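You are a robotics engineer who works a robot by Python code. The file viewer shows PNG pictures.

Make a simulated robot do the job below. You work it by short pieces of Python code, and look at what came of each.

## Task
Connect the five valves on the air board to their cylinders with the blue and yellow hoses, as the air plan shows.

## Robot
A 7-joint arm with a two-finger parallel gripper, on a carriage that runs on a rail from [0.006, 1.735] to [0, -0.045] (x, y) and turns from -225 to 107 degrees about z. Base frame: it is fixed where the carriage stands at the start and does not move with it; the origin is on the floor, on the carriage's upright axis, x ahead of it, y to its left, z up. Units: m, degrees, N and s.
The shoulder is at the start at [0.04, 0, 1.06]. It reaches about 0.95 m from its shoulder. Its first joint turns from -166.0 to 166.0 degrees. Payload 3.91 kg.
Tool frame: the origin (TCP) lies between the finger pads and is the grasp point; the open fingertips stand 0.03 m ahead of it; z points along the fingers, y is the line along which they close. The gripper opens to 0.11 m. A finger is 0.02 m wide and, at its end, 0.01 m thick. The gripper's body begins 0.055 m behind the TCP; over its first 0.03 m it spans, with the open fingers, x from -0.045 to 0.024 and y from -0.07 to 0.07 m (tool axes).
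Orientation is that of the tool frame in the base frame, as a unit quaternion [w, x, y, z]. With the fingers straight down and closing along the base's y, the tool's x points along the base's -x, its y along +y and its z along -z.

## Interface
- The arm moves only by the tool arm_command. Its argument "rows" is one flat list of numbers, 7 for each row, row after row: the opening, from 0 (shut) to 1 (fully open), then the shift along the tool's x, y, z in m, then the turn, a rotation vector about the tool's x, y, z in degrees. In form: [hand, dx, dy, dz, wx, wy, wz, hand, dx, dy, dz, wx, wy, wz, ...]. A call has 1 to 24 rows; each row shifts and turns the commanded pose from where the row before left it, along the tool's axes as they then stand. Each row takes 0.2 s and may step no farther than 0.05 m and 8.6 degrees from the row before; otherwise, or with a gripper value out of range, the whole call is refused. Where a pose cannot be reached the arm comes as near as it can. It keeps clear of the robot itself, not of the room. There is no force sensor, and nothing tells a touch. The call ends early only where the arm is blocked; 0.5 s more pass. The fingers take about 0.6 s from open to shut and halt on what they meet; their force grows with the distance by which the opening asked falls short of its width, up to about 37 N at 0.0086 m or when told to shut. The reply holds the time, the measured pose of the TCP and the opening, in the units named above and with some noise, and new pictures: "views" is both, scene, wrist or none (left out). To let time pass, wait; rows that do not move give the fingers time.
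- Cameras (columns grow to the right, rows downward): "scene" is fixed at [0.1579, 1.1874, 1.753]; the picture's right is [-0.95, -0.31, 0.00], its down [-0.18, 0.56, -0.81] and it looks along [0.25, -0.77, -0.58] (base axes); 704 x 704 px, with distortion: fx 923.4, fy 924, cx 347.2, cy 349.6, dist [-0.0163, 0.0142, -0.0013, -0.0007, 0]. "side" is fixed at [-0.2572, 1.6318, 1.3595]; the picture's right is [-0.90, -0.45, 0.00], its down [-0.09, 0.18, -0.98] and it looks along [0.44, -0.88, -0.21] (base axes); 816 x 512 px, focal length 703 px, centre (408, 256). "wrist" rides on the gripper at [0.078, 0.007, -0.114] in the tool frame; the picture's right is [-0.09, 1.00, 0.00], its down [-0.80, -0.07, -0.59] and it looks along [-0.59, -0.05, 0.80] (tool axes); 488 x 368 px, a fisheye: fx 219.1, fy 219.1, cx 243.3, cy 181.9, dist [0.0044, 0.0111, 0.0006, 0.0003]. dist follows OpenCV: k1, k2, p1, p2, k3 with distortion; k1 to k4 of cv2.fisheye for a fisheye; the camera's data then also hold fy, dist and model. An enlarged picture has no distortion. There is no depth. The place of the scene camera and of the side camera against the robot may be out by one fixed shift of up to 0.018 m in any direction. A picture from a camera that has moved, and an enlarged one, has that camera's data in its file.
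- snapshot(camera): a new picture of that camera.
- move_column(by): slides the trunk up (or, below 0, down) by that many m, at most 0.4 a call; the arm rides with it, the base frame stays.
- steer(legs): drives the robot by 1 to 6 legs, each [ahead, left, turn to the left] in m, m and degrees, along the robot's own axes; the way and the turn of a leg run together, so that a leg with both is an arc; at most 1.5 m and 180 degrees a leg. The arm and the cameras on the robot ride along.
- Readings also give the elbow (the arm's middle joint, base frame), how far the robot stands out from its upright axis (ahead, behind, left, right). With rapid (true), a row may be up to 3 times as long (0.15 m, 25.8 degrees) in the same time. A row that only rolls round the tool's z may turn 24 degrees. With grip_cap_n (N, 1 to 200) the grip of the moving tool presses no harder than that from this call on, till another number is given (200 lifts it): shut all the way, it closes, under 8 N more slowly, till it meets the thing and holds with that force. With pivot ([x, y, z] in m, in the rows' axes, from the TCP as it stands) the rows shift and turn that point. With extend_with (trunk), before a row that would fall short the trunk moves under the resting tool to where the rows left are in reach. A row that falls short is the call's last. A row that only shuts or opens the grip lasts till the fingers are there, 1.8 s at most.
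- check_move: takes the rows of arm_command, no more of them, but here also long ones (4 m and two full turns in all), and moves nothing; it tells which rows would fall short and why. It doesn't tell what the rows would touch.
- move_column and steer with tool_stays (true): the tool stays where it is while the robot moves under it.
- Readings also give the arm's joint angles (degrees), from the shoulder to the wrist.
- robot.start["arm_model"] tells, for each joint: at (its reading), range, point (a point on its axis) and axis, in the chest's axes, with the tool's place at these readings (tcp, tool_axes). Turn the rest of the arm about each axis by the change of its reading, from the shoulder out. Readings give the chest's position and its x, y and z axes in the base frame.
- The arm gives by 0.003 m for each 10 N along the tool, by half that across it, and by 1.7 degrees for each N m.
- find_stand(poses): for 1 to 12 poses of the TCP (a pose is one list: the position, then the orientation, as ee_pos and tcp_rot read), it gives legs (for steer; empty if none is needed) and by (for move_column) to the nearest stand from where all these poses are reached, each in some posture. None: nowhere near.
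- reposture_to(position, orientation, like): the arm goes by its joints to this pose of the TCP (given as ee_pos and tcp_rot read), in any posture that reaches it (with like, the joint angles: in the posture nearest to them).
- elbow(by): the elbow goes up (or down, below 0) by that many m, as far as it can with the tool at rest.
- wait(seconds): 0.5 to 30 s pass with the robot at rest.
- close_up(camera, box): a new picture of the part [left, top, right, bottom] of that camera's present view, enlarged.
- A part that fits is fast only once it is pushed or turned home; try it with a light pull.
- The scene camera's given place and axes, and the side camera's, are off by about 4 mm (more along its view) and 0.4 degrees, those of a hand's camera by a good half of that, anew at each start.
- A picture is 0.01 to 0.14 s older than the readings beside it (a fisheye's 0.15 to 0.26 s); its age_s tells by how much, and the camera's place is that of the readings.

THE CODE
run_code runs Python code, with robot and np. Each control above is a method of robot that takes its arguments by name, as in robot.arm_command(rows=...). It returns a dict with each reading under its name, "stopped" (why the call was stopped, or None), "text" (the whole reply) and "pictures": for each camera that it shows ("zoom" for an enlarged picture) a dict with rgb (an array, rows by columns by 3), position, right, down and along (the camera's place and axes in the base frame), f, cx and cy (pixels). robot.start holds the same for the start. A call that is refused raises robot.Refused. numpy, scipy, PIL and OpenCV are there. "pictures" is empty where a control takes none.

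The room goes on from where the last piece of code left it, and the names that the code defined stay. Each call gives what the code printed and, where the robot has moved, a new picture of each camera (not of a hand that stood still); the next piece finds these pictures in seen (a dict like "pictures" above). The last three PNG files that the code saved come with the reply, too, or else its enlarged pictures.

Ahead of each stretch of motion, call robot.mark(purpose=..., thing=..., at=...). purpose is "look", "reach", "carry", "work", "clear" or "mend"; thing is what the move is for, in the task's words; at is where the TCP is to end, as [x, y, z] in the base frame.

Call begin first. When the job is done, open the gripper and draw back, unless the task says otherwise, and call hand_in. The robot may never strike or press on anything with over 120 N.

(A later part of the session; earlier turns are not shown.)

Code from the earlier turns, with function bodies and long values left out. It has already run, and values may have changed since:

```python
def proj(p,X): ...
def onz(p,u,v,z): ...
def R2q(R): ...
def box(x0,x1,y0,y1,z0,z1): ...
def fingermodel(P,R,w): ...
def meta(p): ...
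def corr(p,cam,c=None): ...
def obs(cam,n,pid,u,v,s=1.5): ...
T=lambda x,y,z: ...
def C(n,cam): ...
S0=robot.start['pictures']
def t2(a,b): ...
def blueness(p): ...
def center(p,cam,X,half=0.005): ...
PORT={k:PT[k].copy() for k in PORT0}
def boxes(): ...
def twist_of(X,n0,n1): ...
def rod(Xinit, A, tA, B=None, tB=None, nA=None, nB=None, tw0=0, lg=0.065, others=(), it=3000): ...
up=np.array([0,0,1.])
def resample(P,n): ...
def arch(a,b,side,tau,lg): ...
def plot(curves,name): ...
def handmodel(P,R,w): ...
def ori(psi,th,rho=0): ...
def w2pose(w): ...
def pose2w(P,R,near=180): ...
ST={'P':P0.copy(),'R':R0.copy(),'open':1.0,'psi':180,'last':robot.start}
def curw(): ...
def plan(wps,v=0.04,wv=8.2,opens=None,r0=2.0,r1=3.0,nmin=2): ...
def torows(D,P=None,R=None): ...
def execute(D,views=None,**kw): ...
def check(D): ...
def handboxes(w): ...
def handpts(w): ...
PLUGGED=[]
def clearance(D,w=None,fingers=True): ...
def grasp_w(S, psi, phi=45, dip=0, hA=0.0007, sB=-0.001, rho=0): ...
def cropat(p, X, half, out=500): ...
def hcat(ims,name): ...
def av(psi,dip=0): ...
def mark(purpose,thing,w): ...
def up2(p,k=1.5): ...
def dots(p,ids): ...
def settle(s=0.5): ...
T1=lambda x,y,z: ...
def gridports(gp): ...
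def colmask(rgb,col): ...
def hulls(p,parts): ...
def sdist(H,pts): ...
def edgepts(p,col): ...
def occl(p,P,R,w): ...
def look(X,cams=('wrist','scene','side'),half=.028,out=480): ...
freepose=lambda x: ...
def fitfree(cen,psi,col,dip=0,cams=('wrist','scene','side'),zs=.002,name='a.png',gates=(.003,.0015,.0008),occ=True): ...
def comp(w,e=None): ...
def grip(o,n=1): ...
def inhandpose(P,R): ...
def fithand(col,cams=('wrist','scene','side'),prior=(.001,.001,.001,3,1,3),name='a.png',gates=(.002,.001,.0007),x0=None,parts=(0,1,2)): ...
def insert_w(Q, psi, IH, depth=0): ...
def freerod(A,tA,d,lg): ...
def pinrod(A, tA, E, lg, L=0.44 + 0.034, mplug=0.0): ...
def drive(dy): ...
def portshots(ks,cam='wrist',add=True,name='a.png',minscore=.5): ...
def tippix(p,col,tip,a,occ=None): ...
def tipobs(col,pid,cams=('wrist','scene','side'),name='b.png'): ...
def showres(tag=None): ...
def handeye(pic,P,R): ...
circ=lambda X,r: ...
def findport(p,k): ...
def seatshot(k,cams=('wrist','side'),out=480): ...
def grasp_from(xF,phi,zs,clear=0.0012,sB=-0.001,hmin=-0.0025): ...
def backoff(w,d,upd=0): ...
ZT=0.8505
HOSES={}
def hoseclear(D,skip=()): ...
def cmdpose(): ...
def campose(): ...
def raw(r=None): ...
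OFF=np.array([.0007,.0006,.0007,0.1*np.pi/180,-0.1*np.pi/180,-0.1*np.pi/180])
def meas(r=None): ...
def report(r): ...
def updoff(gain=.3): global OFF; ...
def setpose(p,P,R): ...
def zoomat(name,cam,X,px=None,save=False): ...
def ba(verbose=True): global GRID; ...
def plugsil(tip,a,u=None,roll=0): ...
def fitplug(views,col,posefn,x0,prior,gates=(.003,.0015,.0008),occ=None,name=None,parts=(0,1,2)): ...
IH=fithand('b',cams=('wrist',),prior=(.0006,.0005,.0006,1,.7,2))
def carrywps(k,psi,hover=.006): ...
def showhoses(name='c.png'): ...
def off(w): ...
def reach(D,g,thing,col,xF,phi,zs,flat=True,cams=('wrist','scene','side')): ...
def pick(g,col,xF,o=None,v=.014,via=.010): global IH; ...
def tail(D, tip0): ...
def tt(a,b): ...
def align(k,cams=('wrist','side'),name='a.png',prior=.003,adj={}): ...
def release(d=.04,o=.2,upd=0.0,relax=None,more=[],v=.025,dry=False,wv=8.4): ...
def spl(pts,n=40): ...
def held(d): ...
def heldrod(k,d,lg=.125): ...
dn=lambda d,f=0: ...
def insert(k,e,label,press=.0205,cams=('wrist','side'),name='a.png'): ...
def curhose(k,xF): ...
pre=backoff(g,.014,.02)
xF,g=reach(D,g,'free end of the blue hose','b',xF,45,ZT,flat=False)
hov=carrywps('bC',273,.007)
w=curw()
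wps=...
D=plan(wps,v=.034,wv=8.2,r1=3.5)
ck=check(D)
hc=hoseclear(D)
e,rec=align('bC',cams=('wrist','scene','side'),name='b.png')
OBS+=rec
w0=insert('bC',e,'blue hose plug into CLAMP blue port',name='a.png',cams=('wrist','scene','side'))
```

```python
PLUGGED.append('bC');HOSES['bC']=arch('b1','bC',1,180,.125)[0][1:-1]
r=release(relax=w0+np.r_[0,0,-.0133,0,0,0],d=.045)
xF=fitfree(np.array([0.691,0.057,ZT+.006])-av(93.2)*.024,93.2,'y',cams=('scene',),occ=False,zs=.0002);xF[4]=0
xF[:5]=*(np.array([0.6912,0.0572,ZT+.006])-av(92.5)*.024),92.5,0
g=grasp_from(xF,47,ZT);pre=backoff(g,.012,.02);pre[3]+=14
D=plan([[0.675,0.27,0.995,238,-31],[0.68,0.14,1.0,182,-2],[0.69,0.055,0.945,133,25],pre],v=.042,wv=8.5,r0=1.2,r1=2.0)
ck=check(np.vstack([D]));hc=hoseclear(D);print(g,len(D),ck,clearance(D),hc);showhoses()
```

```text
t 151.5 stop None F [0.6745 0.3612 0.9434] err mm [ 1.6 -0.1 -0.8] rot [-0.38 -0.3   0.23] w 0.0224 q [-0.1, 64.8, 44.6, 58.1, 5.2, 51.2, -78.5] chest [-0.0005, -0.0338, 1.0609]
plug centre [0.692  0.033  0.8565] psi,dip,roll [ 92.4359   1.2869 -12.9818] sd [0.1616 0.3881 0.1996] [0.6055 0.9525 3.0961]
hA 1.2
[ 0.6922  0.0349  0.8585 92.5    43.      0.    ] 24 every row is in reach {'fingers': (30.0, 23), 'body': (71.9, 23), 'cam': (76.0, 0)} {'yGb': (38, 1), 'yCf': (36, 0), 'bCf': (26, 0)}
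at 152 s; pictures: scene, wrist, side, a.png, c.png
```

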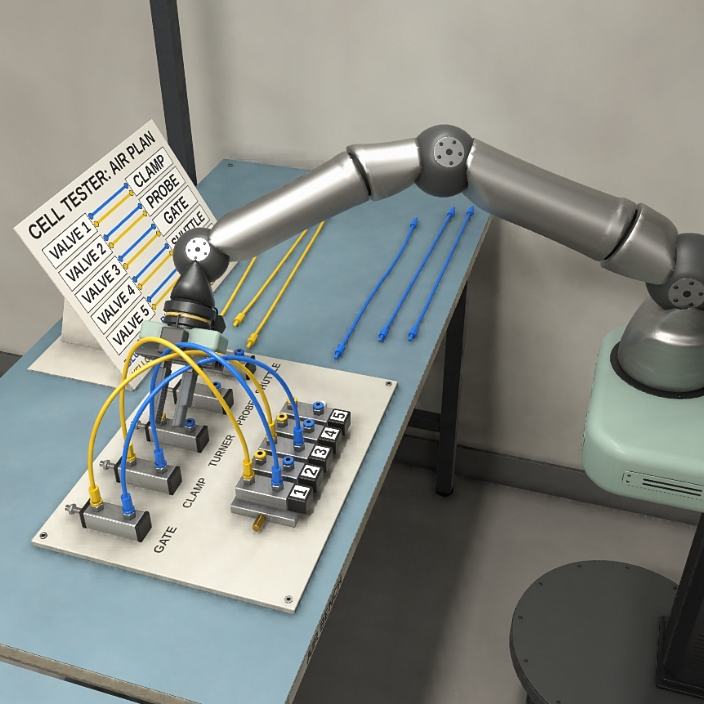

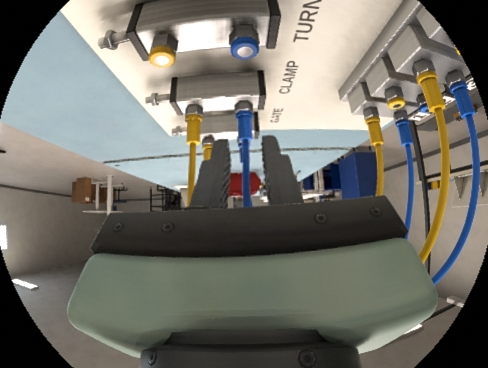

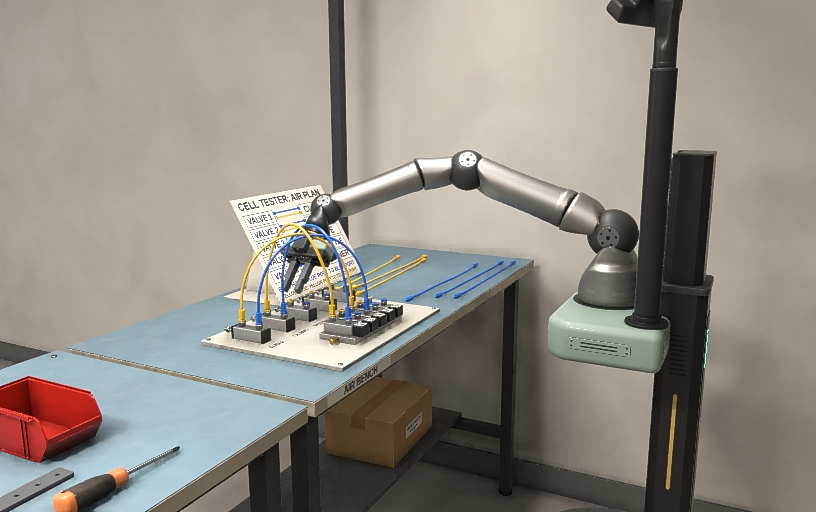

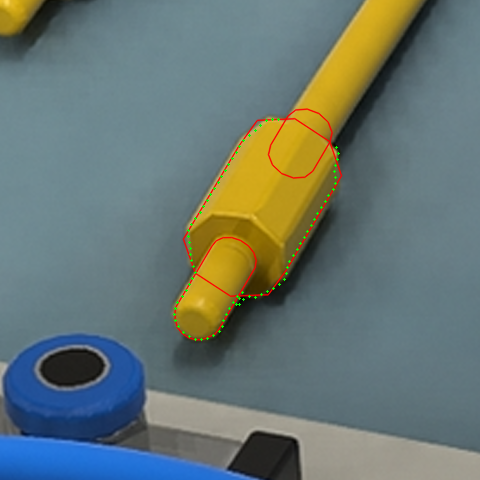

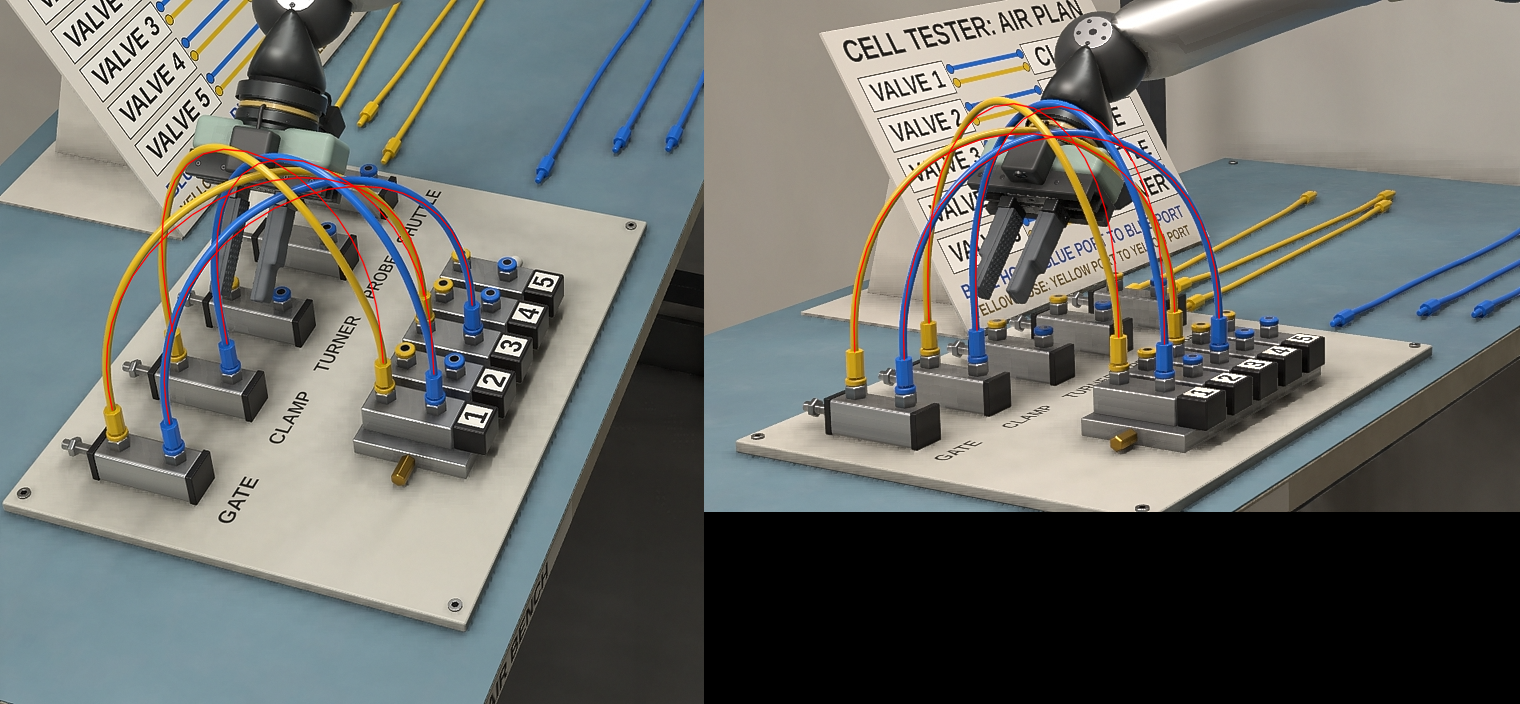

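```python
import inspect
print(curw(), g, xF)
print(check(D)); print(clearance(D)); print(hoseclear(D))
print(PLUGGED, HOSES.keys())
r=robot.snapshot(camera='scene'); r2=robot.snapshot(camera='side')
from PIL import Image
Image.fromarray(r['pictures']['scene']['rgb']).save('s.png'); Image.fromarray(r2['pictures']['side']['rgb']).save('d.png')
```

```text
[  0.6729   0.3612   0.9441 273.1924 -45.6358   0.2691] [ 0.6922  0.0349  0.8585 92.5    43.      0.    ] [  0.6922   0.0332   0.8565  92.5      0.     -12.9818]
every row is in reach
{'fingers': (30.0, 23), 'body': (71.9, 23), 'cam': (76.0, 0)}
{'yGb': (38, 1), 'yCf': (36, 0), 'bCf': (26, 0)}
['bG', 'b3', 'yG', 'y3', 'y1', 'yC', 'b1', 'bC'] dict_keys(['bG', 'yG', 'yC', 'bC'])
at 152 s; pictures: scene, wrist, side, s.png, d.png
```

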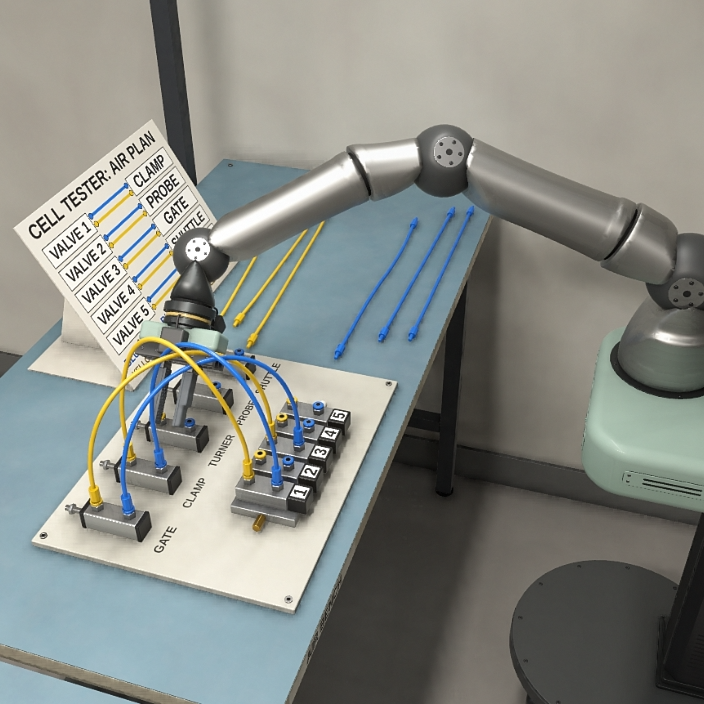

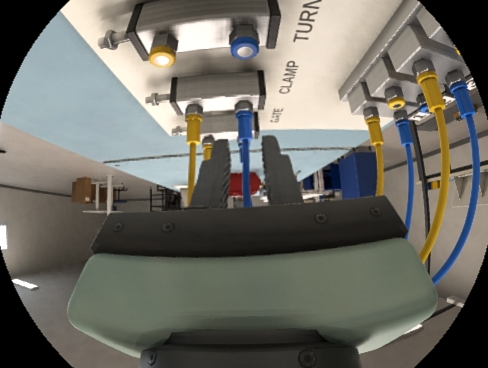

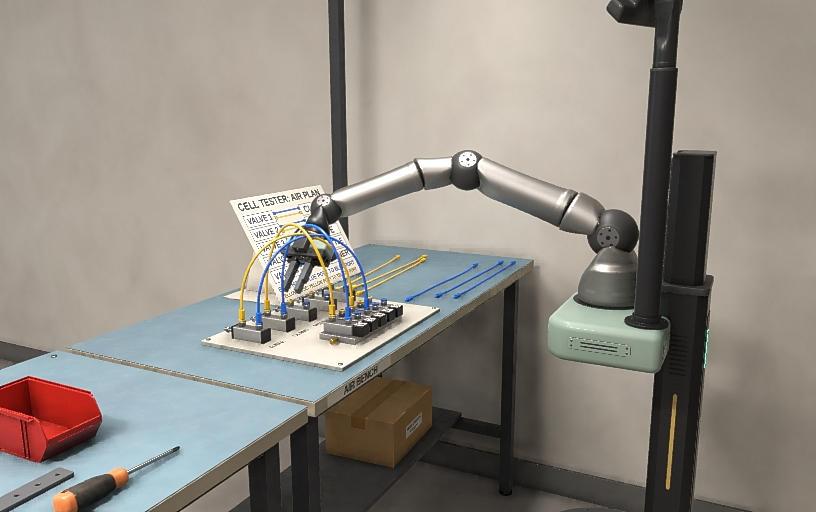

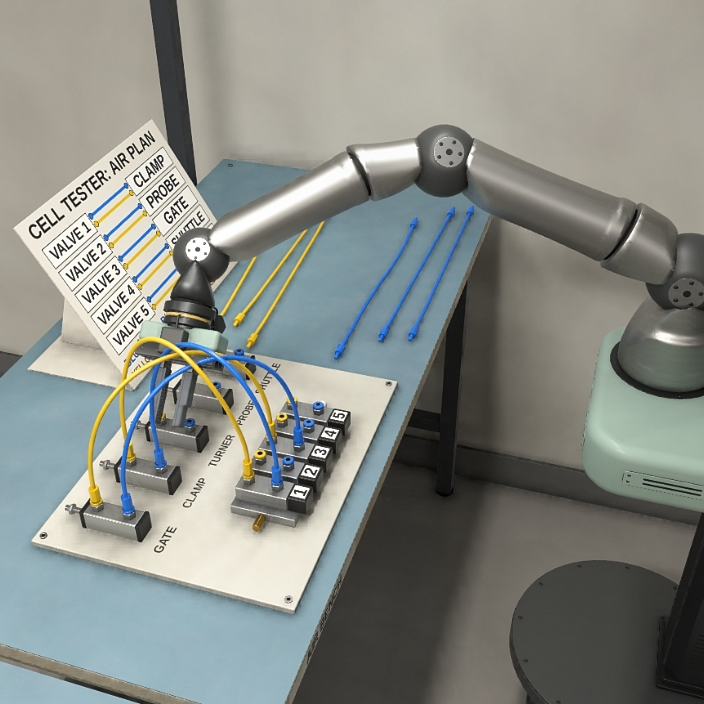

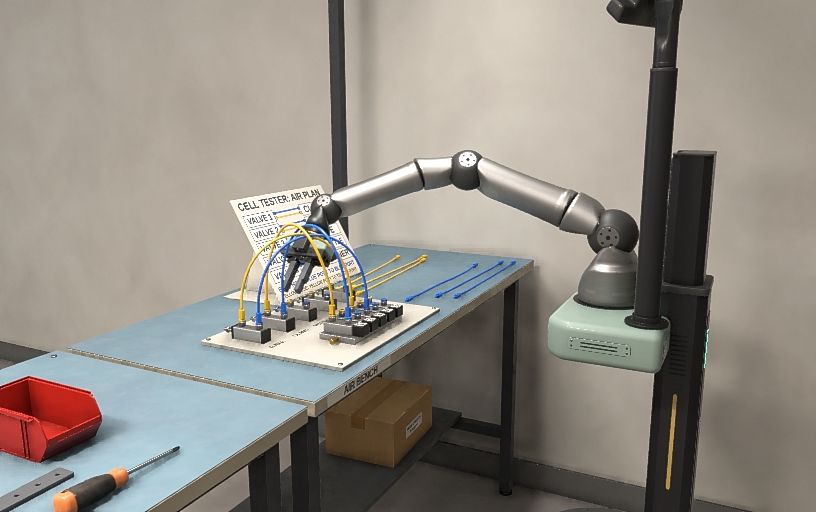

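```python
print(D.round(3))
xF,g=reach(D,g,'yellow hose','y',xF,47,ZT); print(g)
```

```text
[[  0.673   0.352   0.951 269.887 -44.372   0.234   0.2  ]
 [  0.673   0.332   0.966 262.115 -41.318   0.152   0.2  ]
 [  0.674   0.311   0.979 254.263 -38.108   0.078   0.2  ]
 [  0.674   0.291   0.99  246.473 -34.786   0.024   0.2  ]
 [  0.675   0.272   0.995 238.754 -31.345   0.      0.2  ]
 [  0.675   0.253   0.996 231.113 -27.764   0.      0.2  ]
 [  0.676   0.234   0.997 223.54  -24.039   0.      0.2  ]
 [  0.677   0.216   0.998 216.025 -20.201   0.      0.2  ]
 [  0.677   0.198   0.999 208.553 -16.277   0.      0.2  ]
 [  0.678   0.181   0.999 201.111 -12.298   0.      0.2  ]
 [  0.679   0.164   1.    193.684  -8.29    0.      0.2  ]
 [  0.679   0.149   1.    186.257  -4.283   0.      0.2  ]
 [  0.68    0.134   1.    178.815  -0.303   0.      0.2  ]
 [  0.682   0.119   0.996 171.356   3.644   0.      0.2  ]
 [  0.683   0.105   0.99  163.897   7.592   0.      0.2  ]
 [  0.685   0.091   0.981 156.458  11.577   0.      0.2  ]
 [  0.687   0.079   0.97  149.058  15.633   0.      0.2  ]
 [  0.689   0.067   0.959 141.718  19.798   0.      0.2  ]
 [  0.69    0.057   0.947 134.461  24.105   0.      0.2  ]
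 [  0.691   0.048   0.935 127.313  28.591   0.      0.2  ]
 [  0.691   0.04    0.921 120.282  33.258   0.      0.2  ]
 [  0.692   0.033   0.905 113.351  38.072   0.      0.2  ]
 [  0.692   0.028   0.892 108.206  41.759   0.      0.2  ]
 [  0.693   0.027   0.887 106.5    43.      0.      0.2  ]]
t 156.8 stop None F [0.6946 0.0264 0.8868] err mm [ 2.1 -0.4 -0.5] rot [-0.15 -0.13 -0.03] w 0.0224 q [8.6, 66.7, 2.9, 48.4, 36.0, 85.9, 56.8] chest [-0.0004, -0.0337, 1.0609]
t 157.3 stop None F [0.6945 0.0263 0.8869] err mm [ 2.  -0.4 -0.4] rot [-0.14 -0.19  0.12] w 0.0224 q [8.6, 66.6, 2.9, 48.4, 36.0, 85.9, 56.7] chest [-0.0005, -0.0337, 1.0609]
OFF [ 1.84 -0.23 -1.23] [-0.13 -0.08 -0.01] cam [ 1.5 -0.2 -0.4]
plug centre [0.6924 0.0324 0.8559] psi,dip,roll [92.8032  0.764  -2.5483] sd [0.2037 0.2752 0.2296] [0.2437 0.4609 1.8996]
hA 0.8
[ 0.6924  0.034   0.8581 92.8032 43.      0.    ]
at 157 s; pictures: scene, wrist, side, b.png
```

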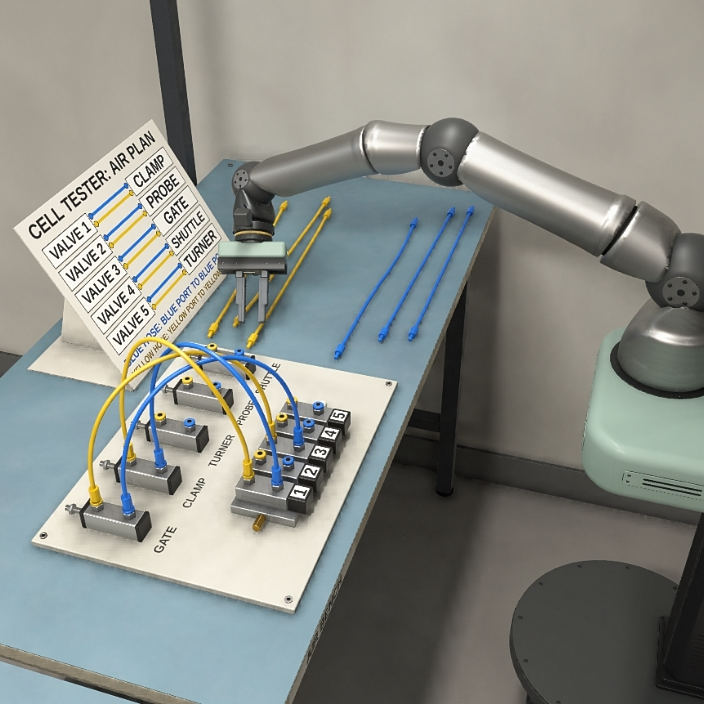

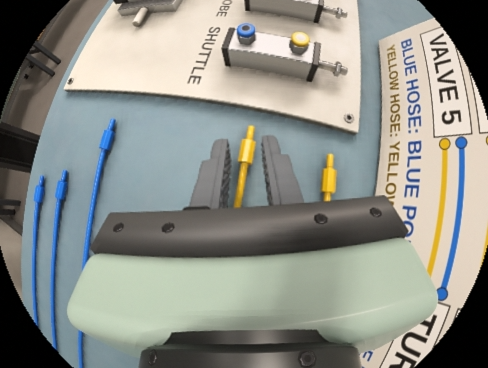

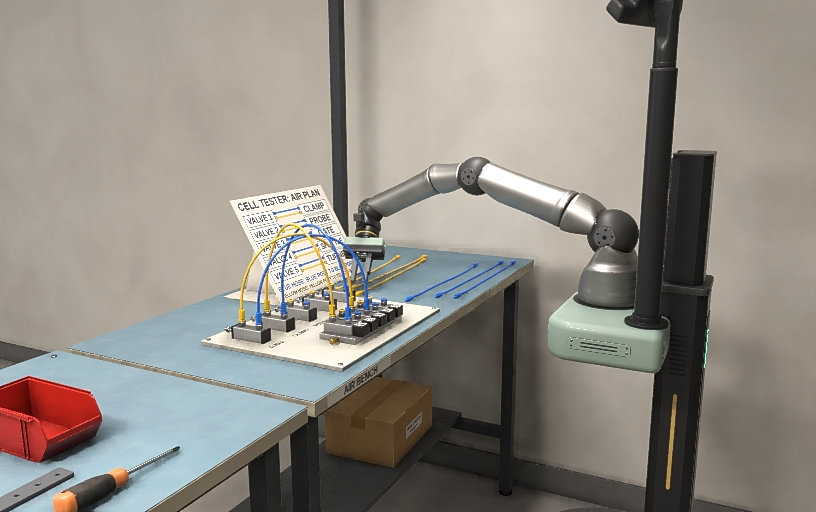

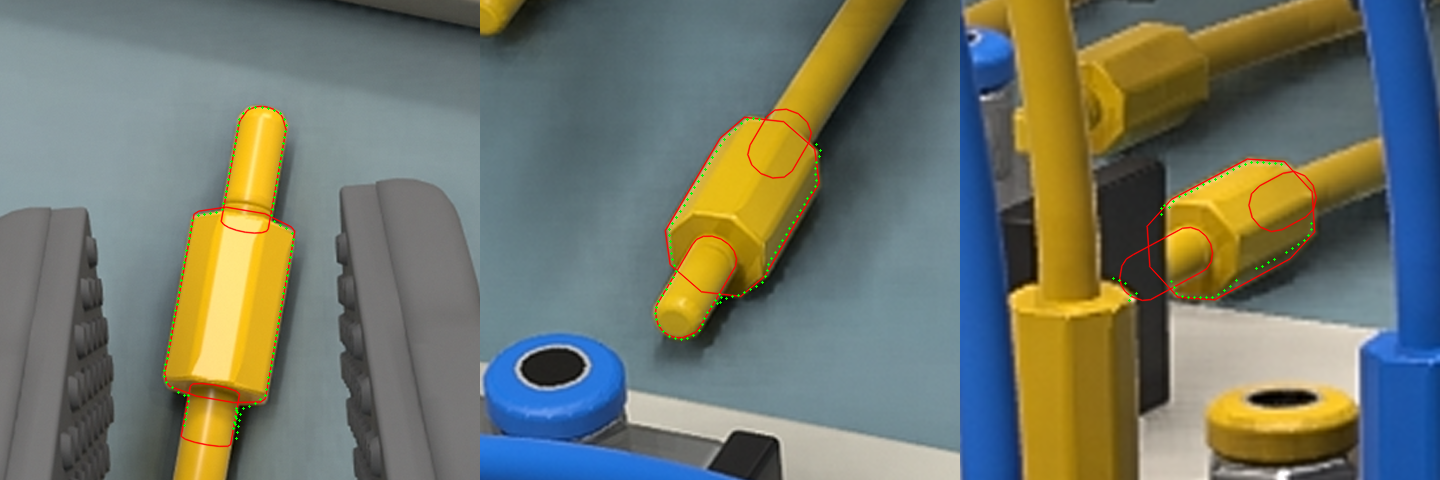

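```python
g[:3]-=av(g[3])*.0005; pick(g,'y',xF); print(IH[:3]*1000,IH[3:])
print(PORT['y5'],PORT['b5'],PORT['y4'],PORT['y3'])
for k,c in HOSES.items(): print(k,c[::3].round(3))
```

```text
t 159.0 stop None F [0.6927 0.0337 0.857 ] err mm [ 2.1 -0.1 -2.3] rot [-0.07 -0.    0.07] w 0.0106 q [9.6, 61.6, 3.3, 64.1, 42.2, 70.2, 58.6] chest [-0.0005, -0.0337, 1.0609]
t 159.5 stop None F [0.6927 0.0336 0.857 ] err mm [ 2.1 -0.2 -2.3] rot [-0.07 -0.    0.07] w 0.0106 q [9.6, 61.6, 3.3, 64.1, 42.2, 70.2, 58.6] chest [-0.0005, -0.0337, 1.0609]
OFF [ 1.89 -0.32 -1.45] [-0.11 -0.07 -0.  ] cam [ 1.9 -1.5 -2.5]
expected [-1.6909 -0.0679 30.2762] [47.1145  0.      0.    ]
in hand [-1.8245 -0.0748 29.9978] [47.5982 -0.6951  0.0196] sd [0.2738 0.0855 0.5129] [0.8524 0.2345 1.9955] tip [0.691  0.056  0.8568] axis [-0.061   0.9981  0.0084]
[-1.8245 -0.0748 29.9978] [47.5982 -0.6951  0.0196]
[0.5492 0.2229 0.9102] [0.5094 0.2231 0.9102] [0.5493 0.2629 0.9102] [0.5495 0.3028 0.9102]
bG [[0.51  0.303 0.93 ]
 [0.514 0.308 0.99 ]
 [0.534 0.328 1.042]
 [0.567 0.364 1.075]
 [0.608 0.407 1.078]
 [0.644 0.446 1.05 ]
 [0.666 0.469 1.001]
 [0.674 0.478 0.942]]
yG [[0.55  0.303 0.93 ]
 [0.555 0.308 0.989]
 [0.575 0.329 1.041]
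 [0.609 0.365 1.074]
 [0.65  0.408 1.077]
 [0.687 0.446 1.049]
 [0.711 0.469 1.   ]
 [0.72  0.478 0.942]]
yC [[0.55  0.383 0.93 ]
 [0.549 0.386 0.99 ]
 [0.562 0.389 1.048]
 [0.601 0.385 1.092]
 [0.659 0.377 1.096]
 [0.704 0.375 1.058]
 [0.721 0.381 1.001]
 [0.72  0.389 0.942]]
bC [[0.51  0.383 0.93 ]
 [0.509 0.387 0.99 ]
 [0.52  0.39  1.049]
 [0.559 0.386 1.093]
 [0.616 0.378 1.097]
 [0.66  0.375 1.058]
 [0.676 0.381 1.001]
 [0.675 0.389 0.942]]
at 160 s; pictures: scene, wrist, side, a.png
```

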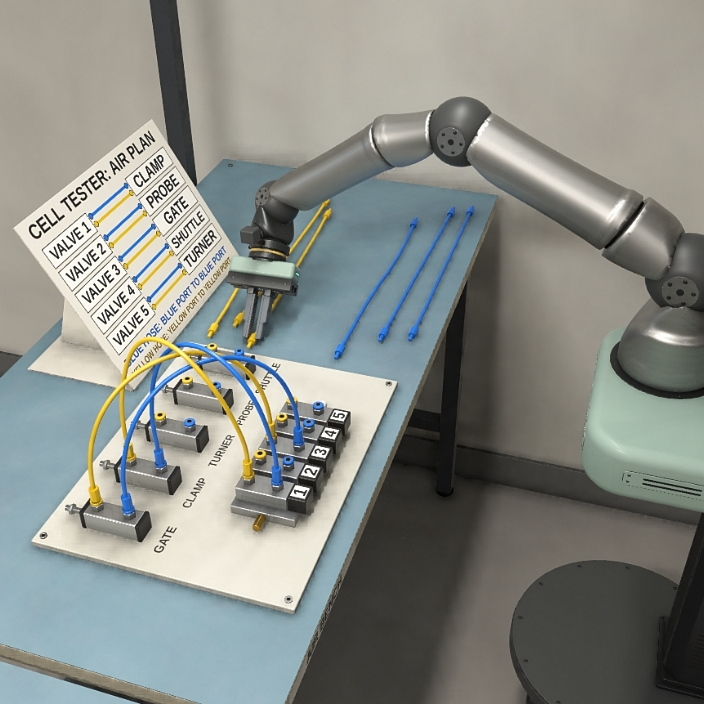

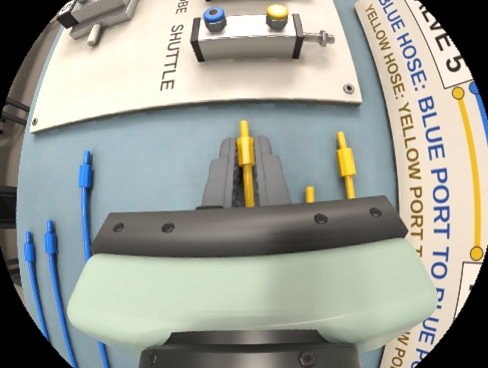

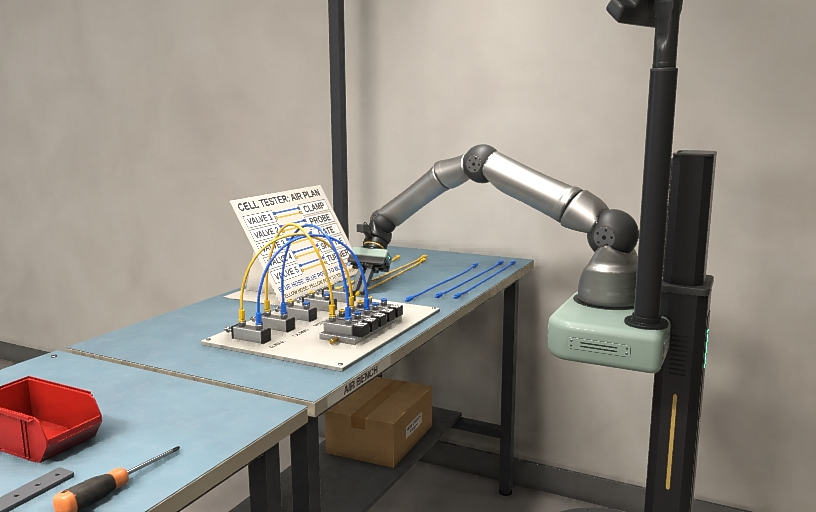

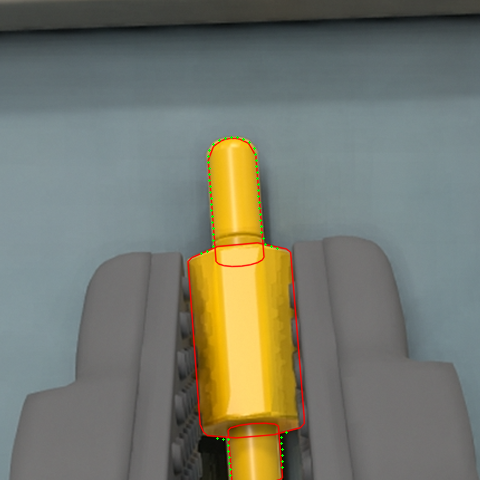

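```python
w=curw()
for psi in (185,192,200):
    hov=carrywps('y5',psi,hover=.007)
    wps=[w+np.r_[-.003,.003,.03,2,-6,0],[.655,.075,.955,125,12,0],[.595,.15,.985,165,-22,0],hov+np.r_[0.003,-.012,.03,-2,2,0],hov+np.r_[0,0,.015,0,0,0],hov]
    D=plan(wps,v=.035,wv=8.5)
    print(psi,len(D),check(D),clearance(D[3:]),hoseclear(D),tail(D,(.716,-.447))[-1])
print(D.round(3))
```

```text
185 19 every row is in reach {'fingers': (23.8, 15), 'body': (67.8, 15), 'cam': (105.9, 15)} {'bGb': (39, 18)} [ 0.6593 -0.1599  0.0052]
192 20 every row is in reach {'fingers': (23.7, 16), 'body': (75.1, 16), 'cam': (105.7, 16)} {} [ 0.6594 -0.1598  0.0054]
200 21 every row is in reach {'fingers': (23.7, 17), 'body': (79.2, 17), 'cam': (104.1, 17)} {} [ 0.6595 -0.1599  0.0055]
[[  0.69    0.034   0.867  93.156  41.572   0.      0.   ]
 [  0.687   0.037   0.89   94.852  36.902   0.      0.   ]
 [  0.682   0.043   0.911  99.751  30.558   0.      0.   ]
 [  0.675   0.051   0.927 105.963  25.441   0.      0.   ]
 [  0.669   0.058   0.939 112.59   20.865   0.      0.   ]
 [  0.662   0.067   0.948 119.259  16.349   0.      0.   ]
 [  0.654   0.076   0.956 125.65   11.454   0.      0.   ]
 [  0.646   0.086   0.963 131.779   6.229   0.      0.   ]
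 [  0.637   0.097   0.969 137.862   0.95    0.      0.   ]
 [  0.628   0.108   0.975 143.931  -4.345   0.      0.   ]
 [  0.618   0.121   0.98  150.02   -9.616   0.      0.   ]
 [  0.608   0.133   0.983 156.163 -14.825   0.      0.   ]
 [  0.599   0.145   0.985 162.392 -19.93    0.      0.   ]
 [  0.59    0.157   0.985 168.751 -24.851  -0.037   0.   ]
 [  0.58    0.167   0.984 175.241 -29.5    -0.221   0.   ]
 [  0.571   0.177   0.982 181.763 -34.022  -0.484   0.   ]
 [  0.562   0.188   0.979 188.246 -38.561  -0.767   0.   ]
 [  0.553   0.202   0.975 194.588 -43.325  -0.993   0.   ]
 [  0.547   0.22    0.963 198.872 -47.212  -1.031   0.   ]
 [  0.546   0.223   0.947 199.239 -47.594  -1.031   0.   ]
 [  0.546   0.223   0.941 199.239 -47.594  -1.031   0.   ]]
at 160 s; pictures: scene, wrist, side
```

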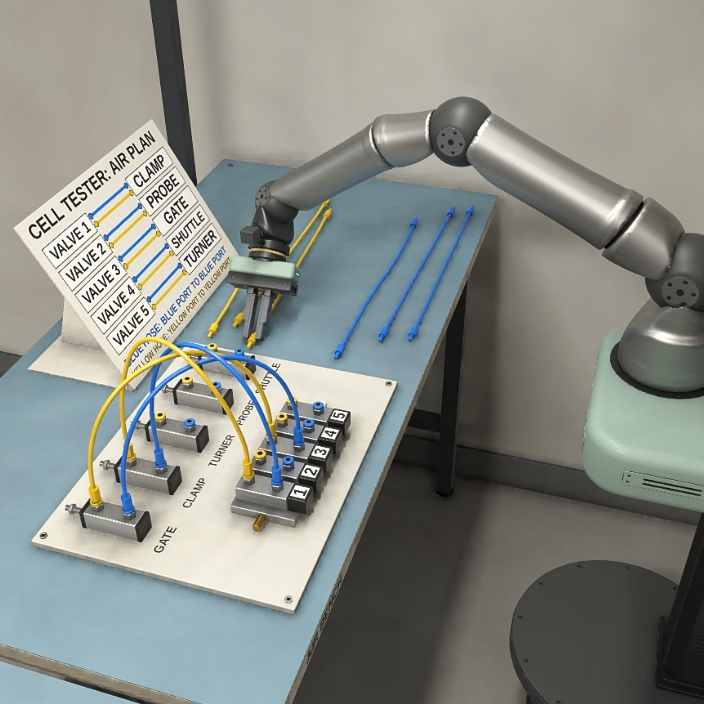

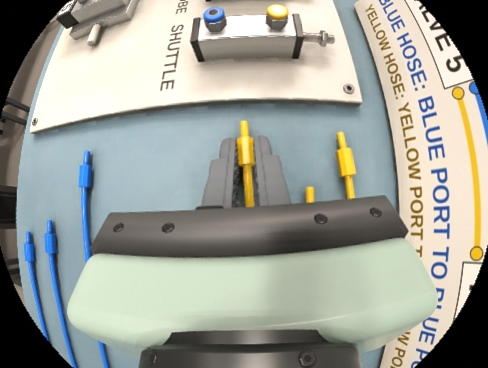

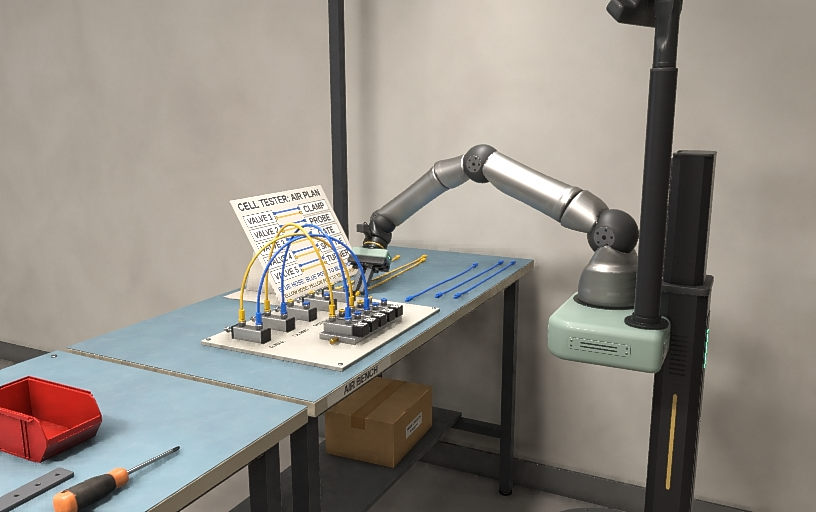

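```python
hov=carrywps('y5',186,hover=.007)
wps=[w+np.r_[-.003,.003,.03,2,-6,0],[.655,.075,.955,122,12,0],[.595,.15,.982,160,-24,0],hov+np.r_[0.003,-.012,.028,-2,2,0],hov+np.r_[0,0,.015,0,0,0],hov]
D=plan(wps,v=.035,wv=8.3); print(len(D),check(D),clearance(D[3:]),hoseclear(D))
mark('carry','yellow hose',hov);execute(D);settle();updoff()
e,rec=align('y5')
```

```text
20 every row is in reach {'fingers': (23.8, 16), 'body': (68.8, 16), 'cam': (105.9, 16)} {}
t 164.0 stop None F [0.5486 0.2232 0.9389] err mm [ 2.5  0.1 -2.4] rot [ 0.12 -0.17  0.12] w 0.0106 q [-86.2, 44.1, -63.5, 124.5, -43.5, -15.3, 86.9] chest [-0.0008, -0.0335, 1.0598]
t 164.5 stop None F [0.5485 0.2233 0.9385] err mm [ 2.4  0.1 -2.8] rot [ 0.08 -0.17  0.23] w 0.0106 q [-86.2, 44.1, -63.4, 124.5, -43.5, -15.2, 86.9] chest [-0.0008, -0.0334, 1.0598]
OFF [ 1.87 -0.46 -1.83] [-0.06 -0.08  0.04] cam [ 1.1 -1.9 -2.4]
wrist port [0.14 0.65] 0.95 tip [ 0.19 -0.15] -0.02
side port [-0.77 -0.44] 0.32 tip [-0.31  0.2 ] -0.28
predicted port-tip [-0.0461  0.1656 -6.6579] measured [ 0.5062  0.1046 -6.0742] sd [0.2059 0.1117 0.2115] res [ 0. -0. -0.  0.]
at 165 s; pictures: scene, wrist, side, a.png
```

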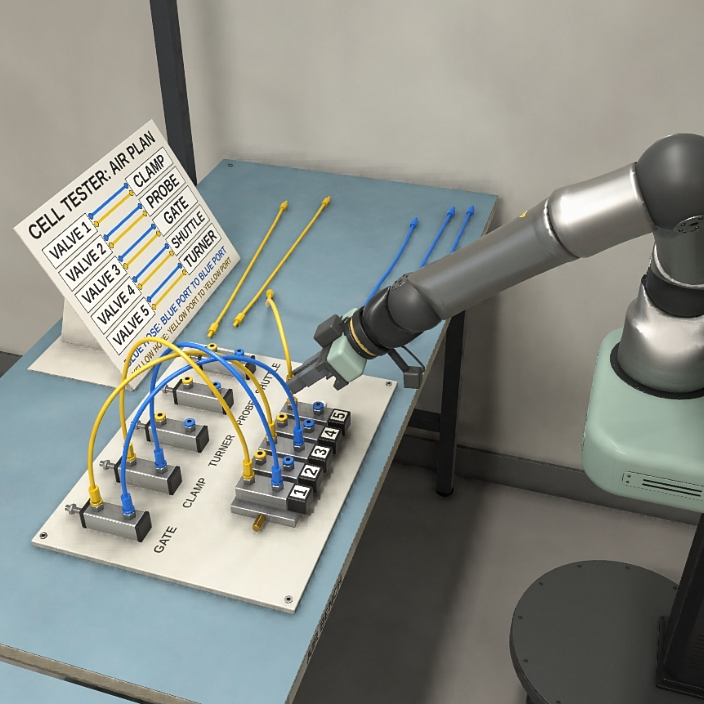

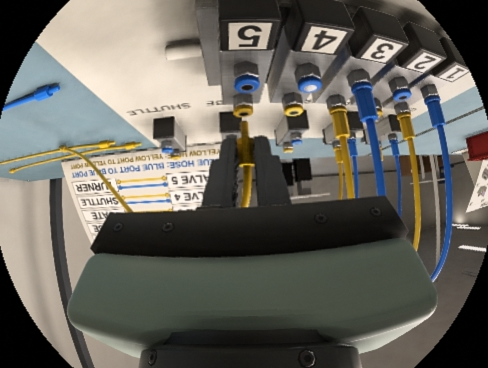

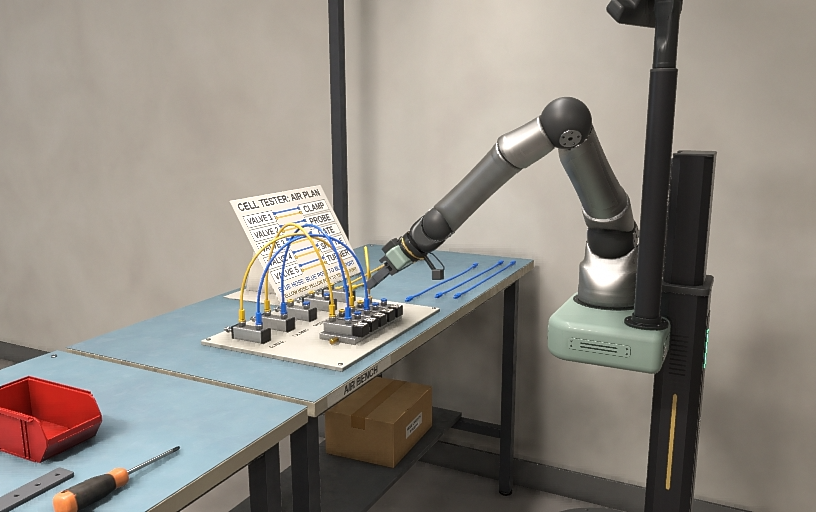

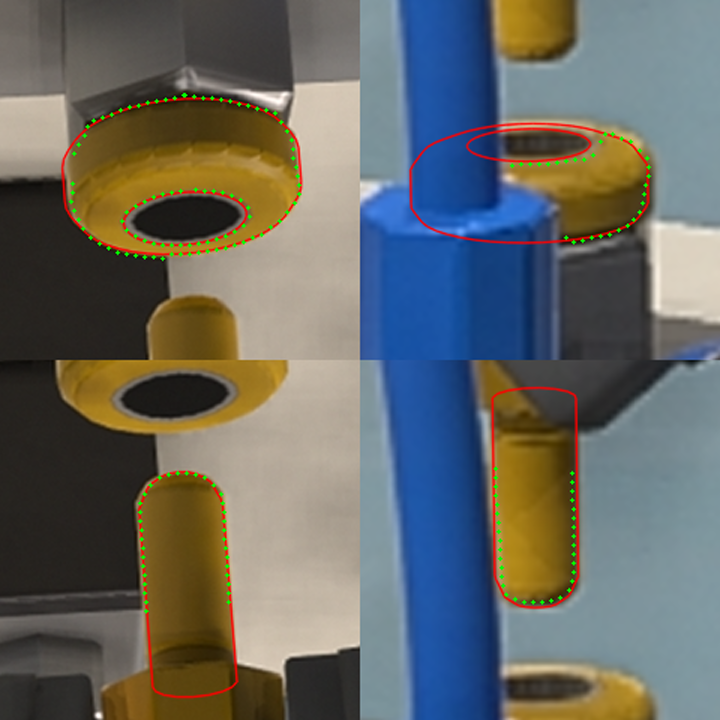

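```python
e[0]=.0004
w0=insert('y5',e,'yellow hose into valve 5')
```

```text
t 165.7 stop None F [0.5481 0.2231 0.9282] err mm [ 1.6 -0.2 -0.1] rot [-0.03 -0.28 -0.08] w 0.0106 q [-86.2, 46.8, -63.6, 124.8, -41.1, -17.4, 86.6] chest [-0.001, -0.0335, 1.0598]
t 167.4 stop None F [0.5469 0.2229 0.9211] err mm [ 0.9 -0.3 -3. ] rot [-0.1   0.18  0.03] w 0.0106 q [-85.9, 48.0, -63.4, 124.6, -41.8, -18.2, 87.8] chest [-0.0004, -0.0331, 1.0593]
t 168.0 stop None F [0.547  0.2229 0.9212] err mm [ 0.9 -0.3 -2.8] rot [-0.05  0.08 -0.08] w 0.0106 q [-85.9, 48.0, -63.3, 124.6, -41.9, -18.1, 87.9] chest [-0.0003, -0.0332, 1.0596]
pull deflection mm -1.0
at 168 s; pictures: scene, wrist, side, a.png
```

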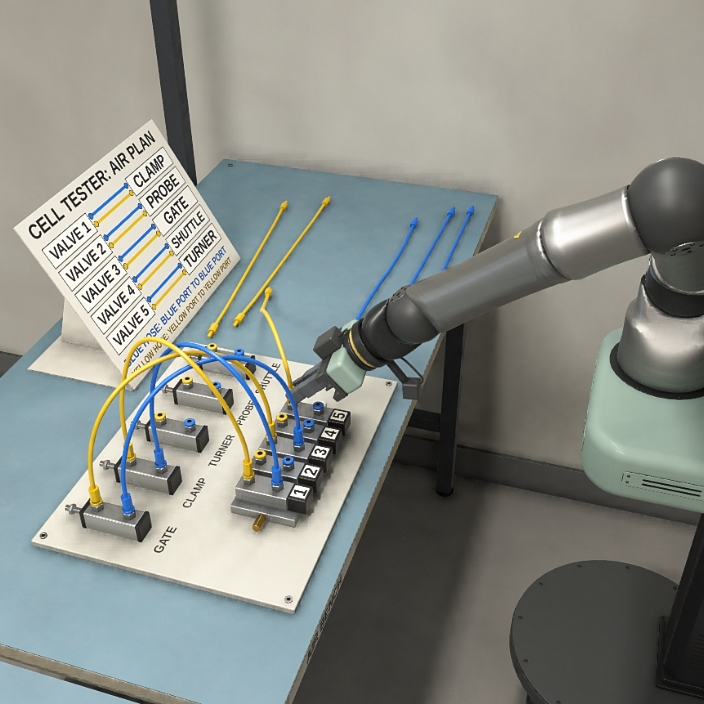

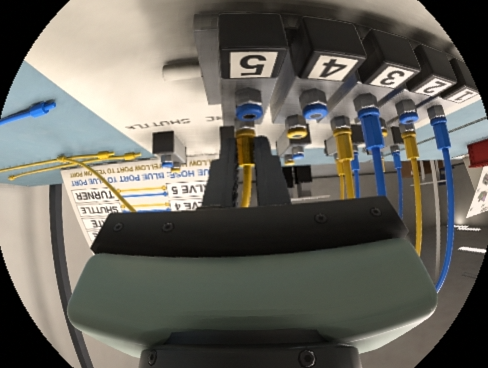

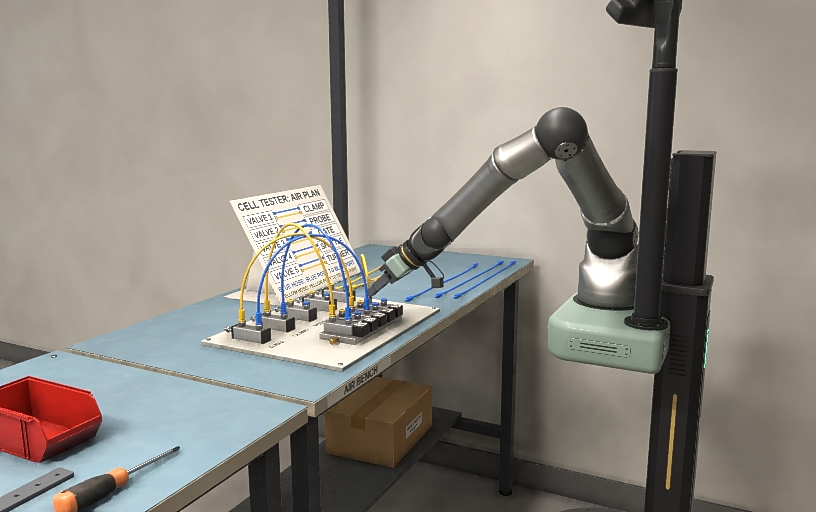

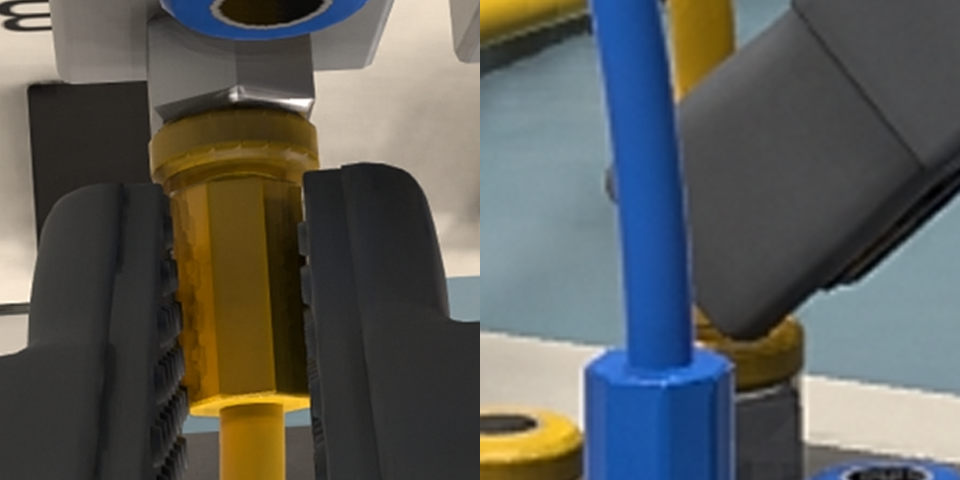

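```python
V=look(PORT['y5']+up*.002,('wrist','side','scene'),half=.011)
hcat([v['rgb'] for v in V],'a.png')
```

```text
at 168 s; pictures: a.png
```

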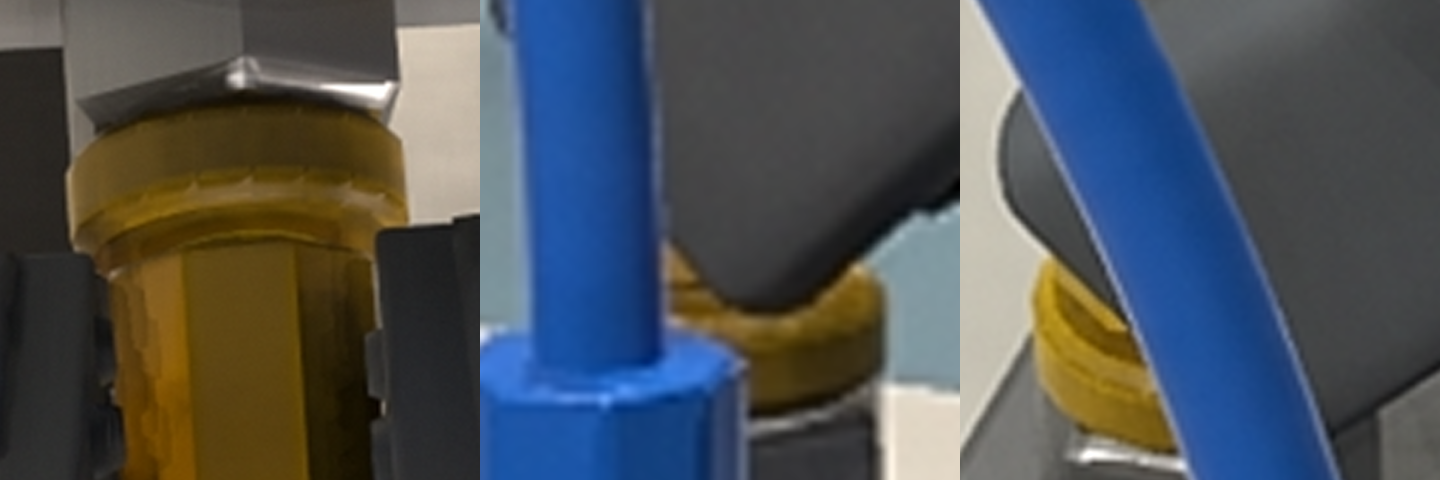

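```python
def gapshot(ks,cam='wrist',half=.011,name='a.png',out=480):
    ims=[]
    for k in ks:
        p=look(PORT[k]+up*.002,(cam,),half=half,out=out)[0];n=p['position']-PORT[k];n[2]=0;n/=np.linalg.norm(n)
        rows=[proj(p,PORT[k]+up*z+n*r)[0] for z,r in [(-.0043,.0078),(-.0017,.0079),(.0013,.0058),(.0028,.0058),(.0213,.0058)]]
        print(k,'collar bottom, collar rim, shoulder 1.3, shoulder 2.8, plug top',np.round(rows).tolist())
        ims.append(p['rgb'])
    hcat(ims,name)
gapshot(['y5','y3','b3'])
```

```text
y5 collar bottom, collar rim, shoulder 1.3, shoulder 2.8, plug top [[225.0, 46.0], [229.0, 102.0], [236.0, 184.0], [238.0, 217.0], [270.0, 628.0]]
y3 collar bottom, collar rim, shoulder 1.3, shoulder 2.8, plug top [[216.0, 55.0], [223.0, 111.0], [234.0, 190.0], [238.0, 223.0], [291.0, 631.0]]
b3 collar bottom, collar rim, shoulder 1.3, shoulder 2.8, plug top [[211.0, 45.0], [219.0, 101.0], [231.0, 183.0], [236.0, 215.0], [298.0, 623.0]]
at 168 s; pictures: a.png
```

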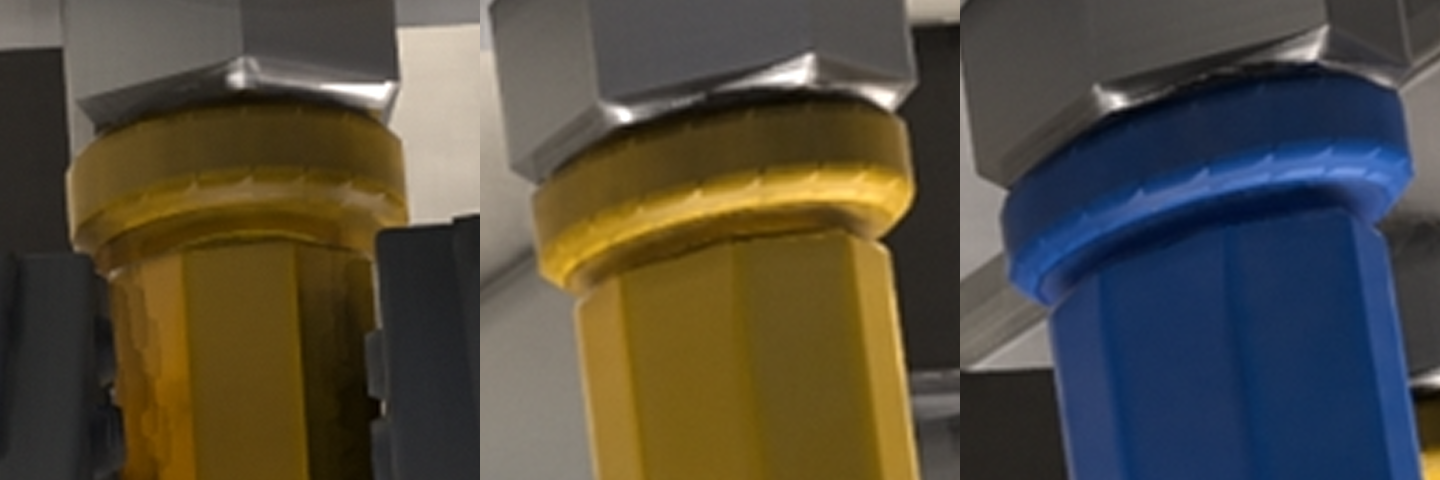

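```python
X=onz(C(S0['scene'],'scene'),267,291,.857);print(X)
V=look(X,('scene','side','wrist'),half=.06);hcat([v['rgb'] for v in V],'a.png')
```

```text
[ 0.7239 -0.113   0.857 ]
at 168 s; pictures: a.png
```

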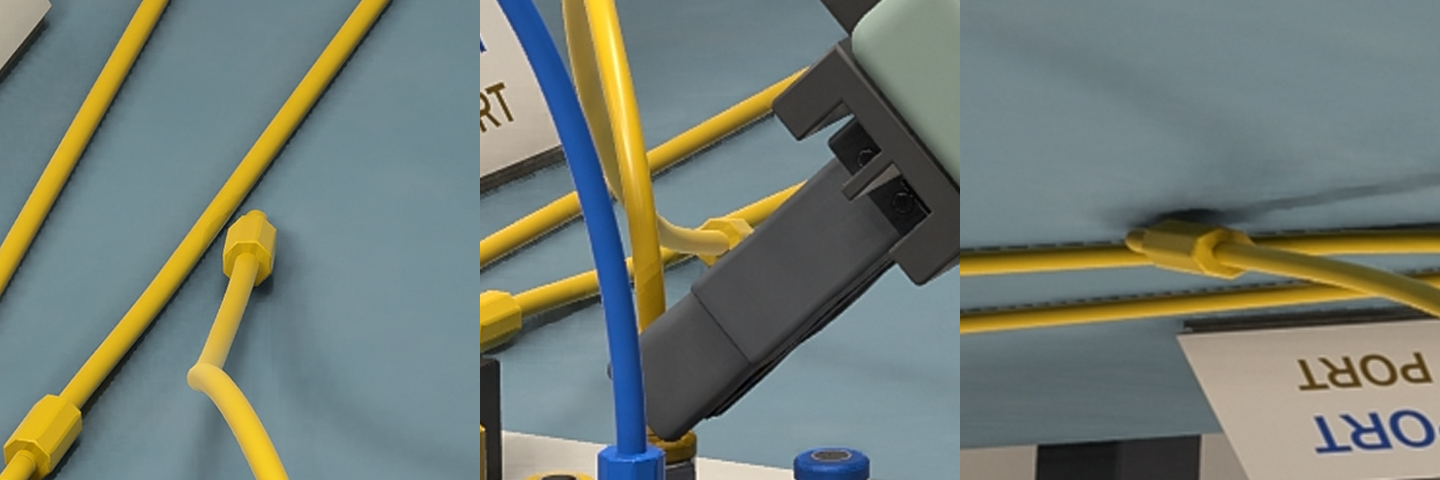

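```python
xF=fitfree([.722,-.110,.859],288,'y',dip=15,cams=('wrist','scene'),zs=.003,name='b.png',occ=False,gates=(.004,.002,.001,.0007))
p=V[0]
for uv in [(60,400),(150,283),(230,185),(370,0)]: print(onz(p,*uv,ZT+.003))
```

```text
plug centre [ 0.7202 -0.1095  0.8604] psi,dip,roll [289.7142  12.7601   0.6076] sd [0.4732 0.5349 0.2774] [0.4784 0.3339 1.8039]
[ 0.7411 -0.0379  0.8535]
[ 0.7401 -0.0929  0.8535]
[ 0.7382 -0.1417  0.8535]
[ 0.7371 -0.2391  0.8535]
at 168 s; pictures: b.png
```

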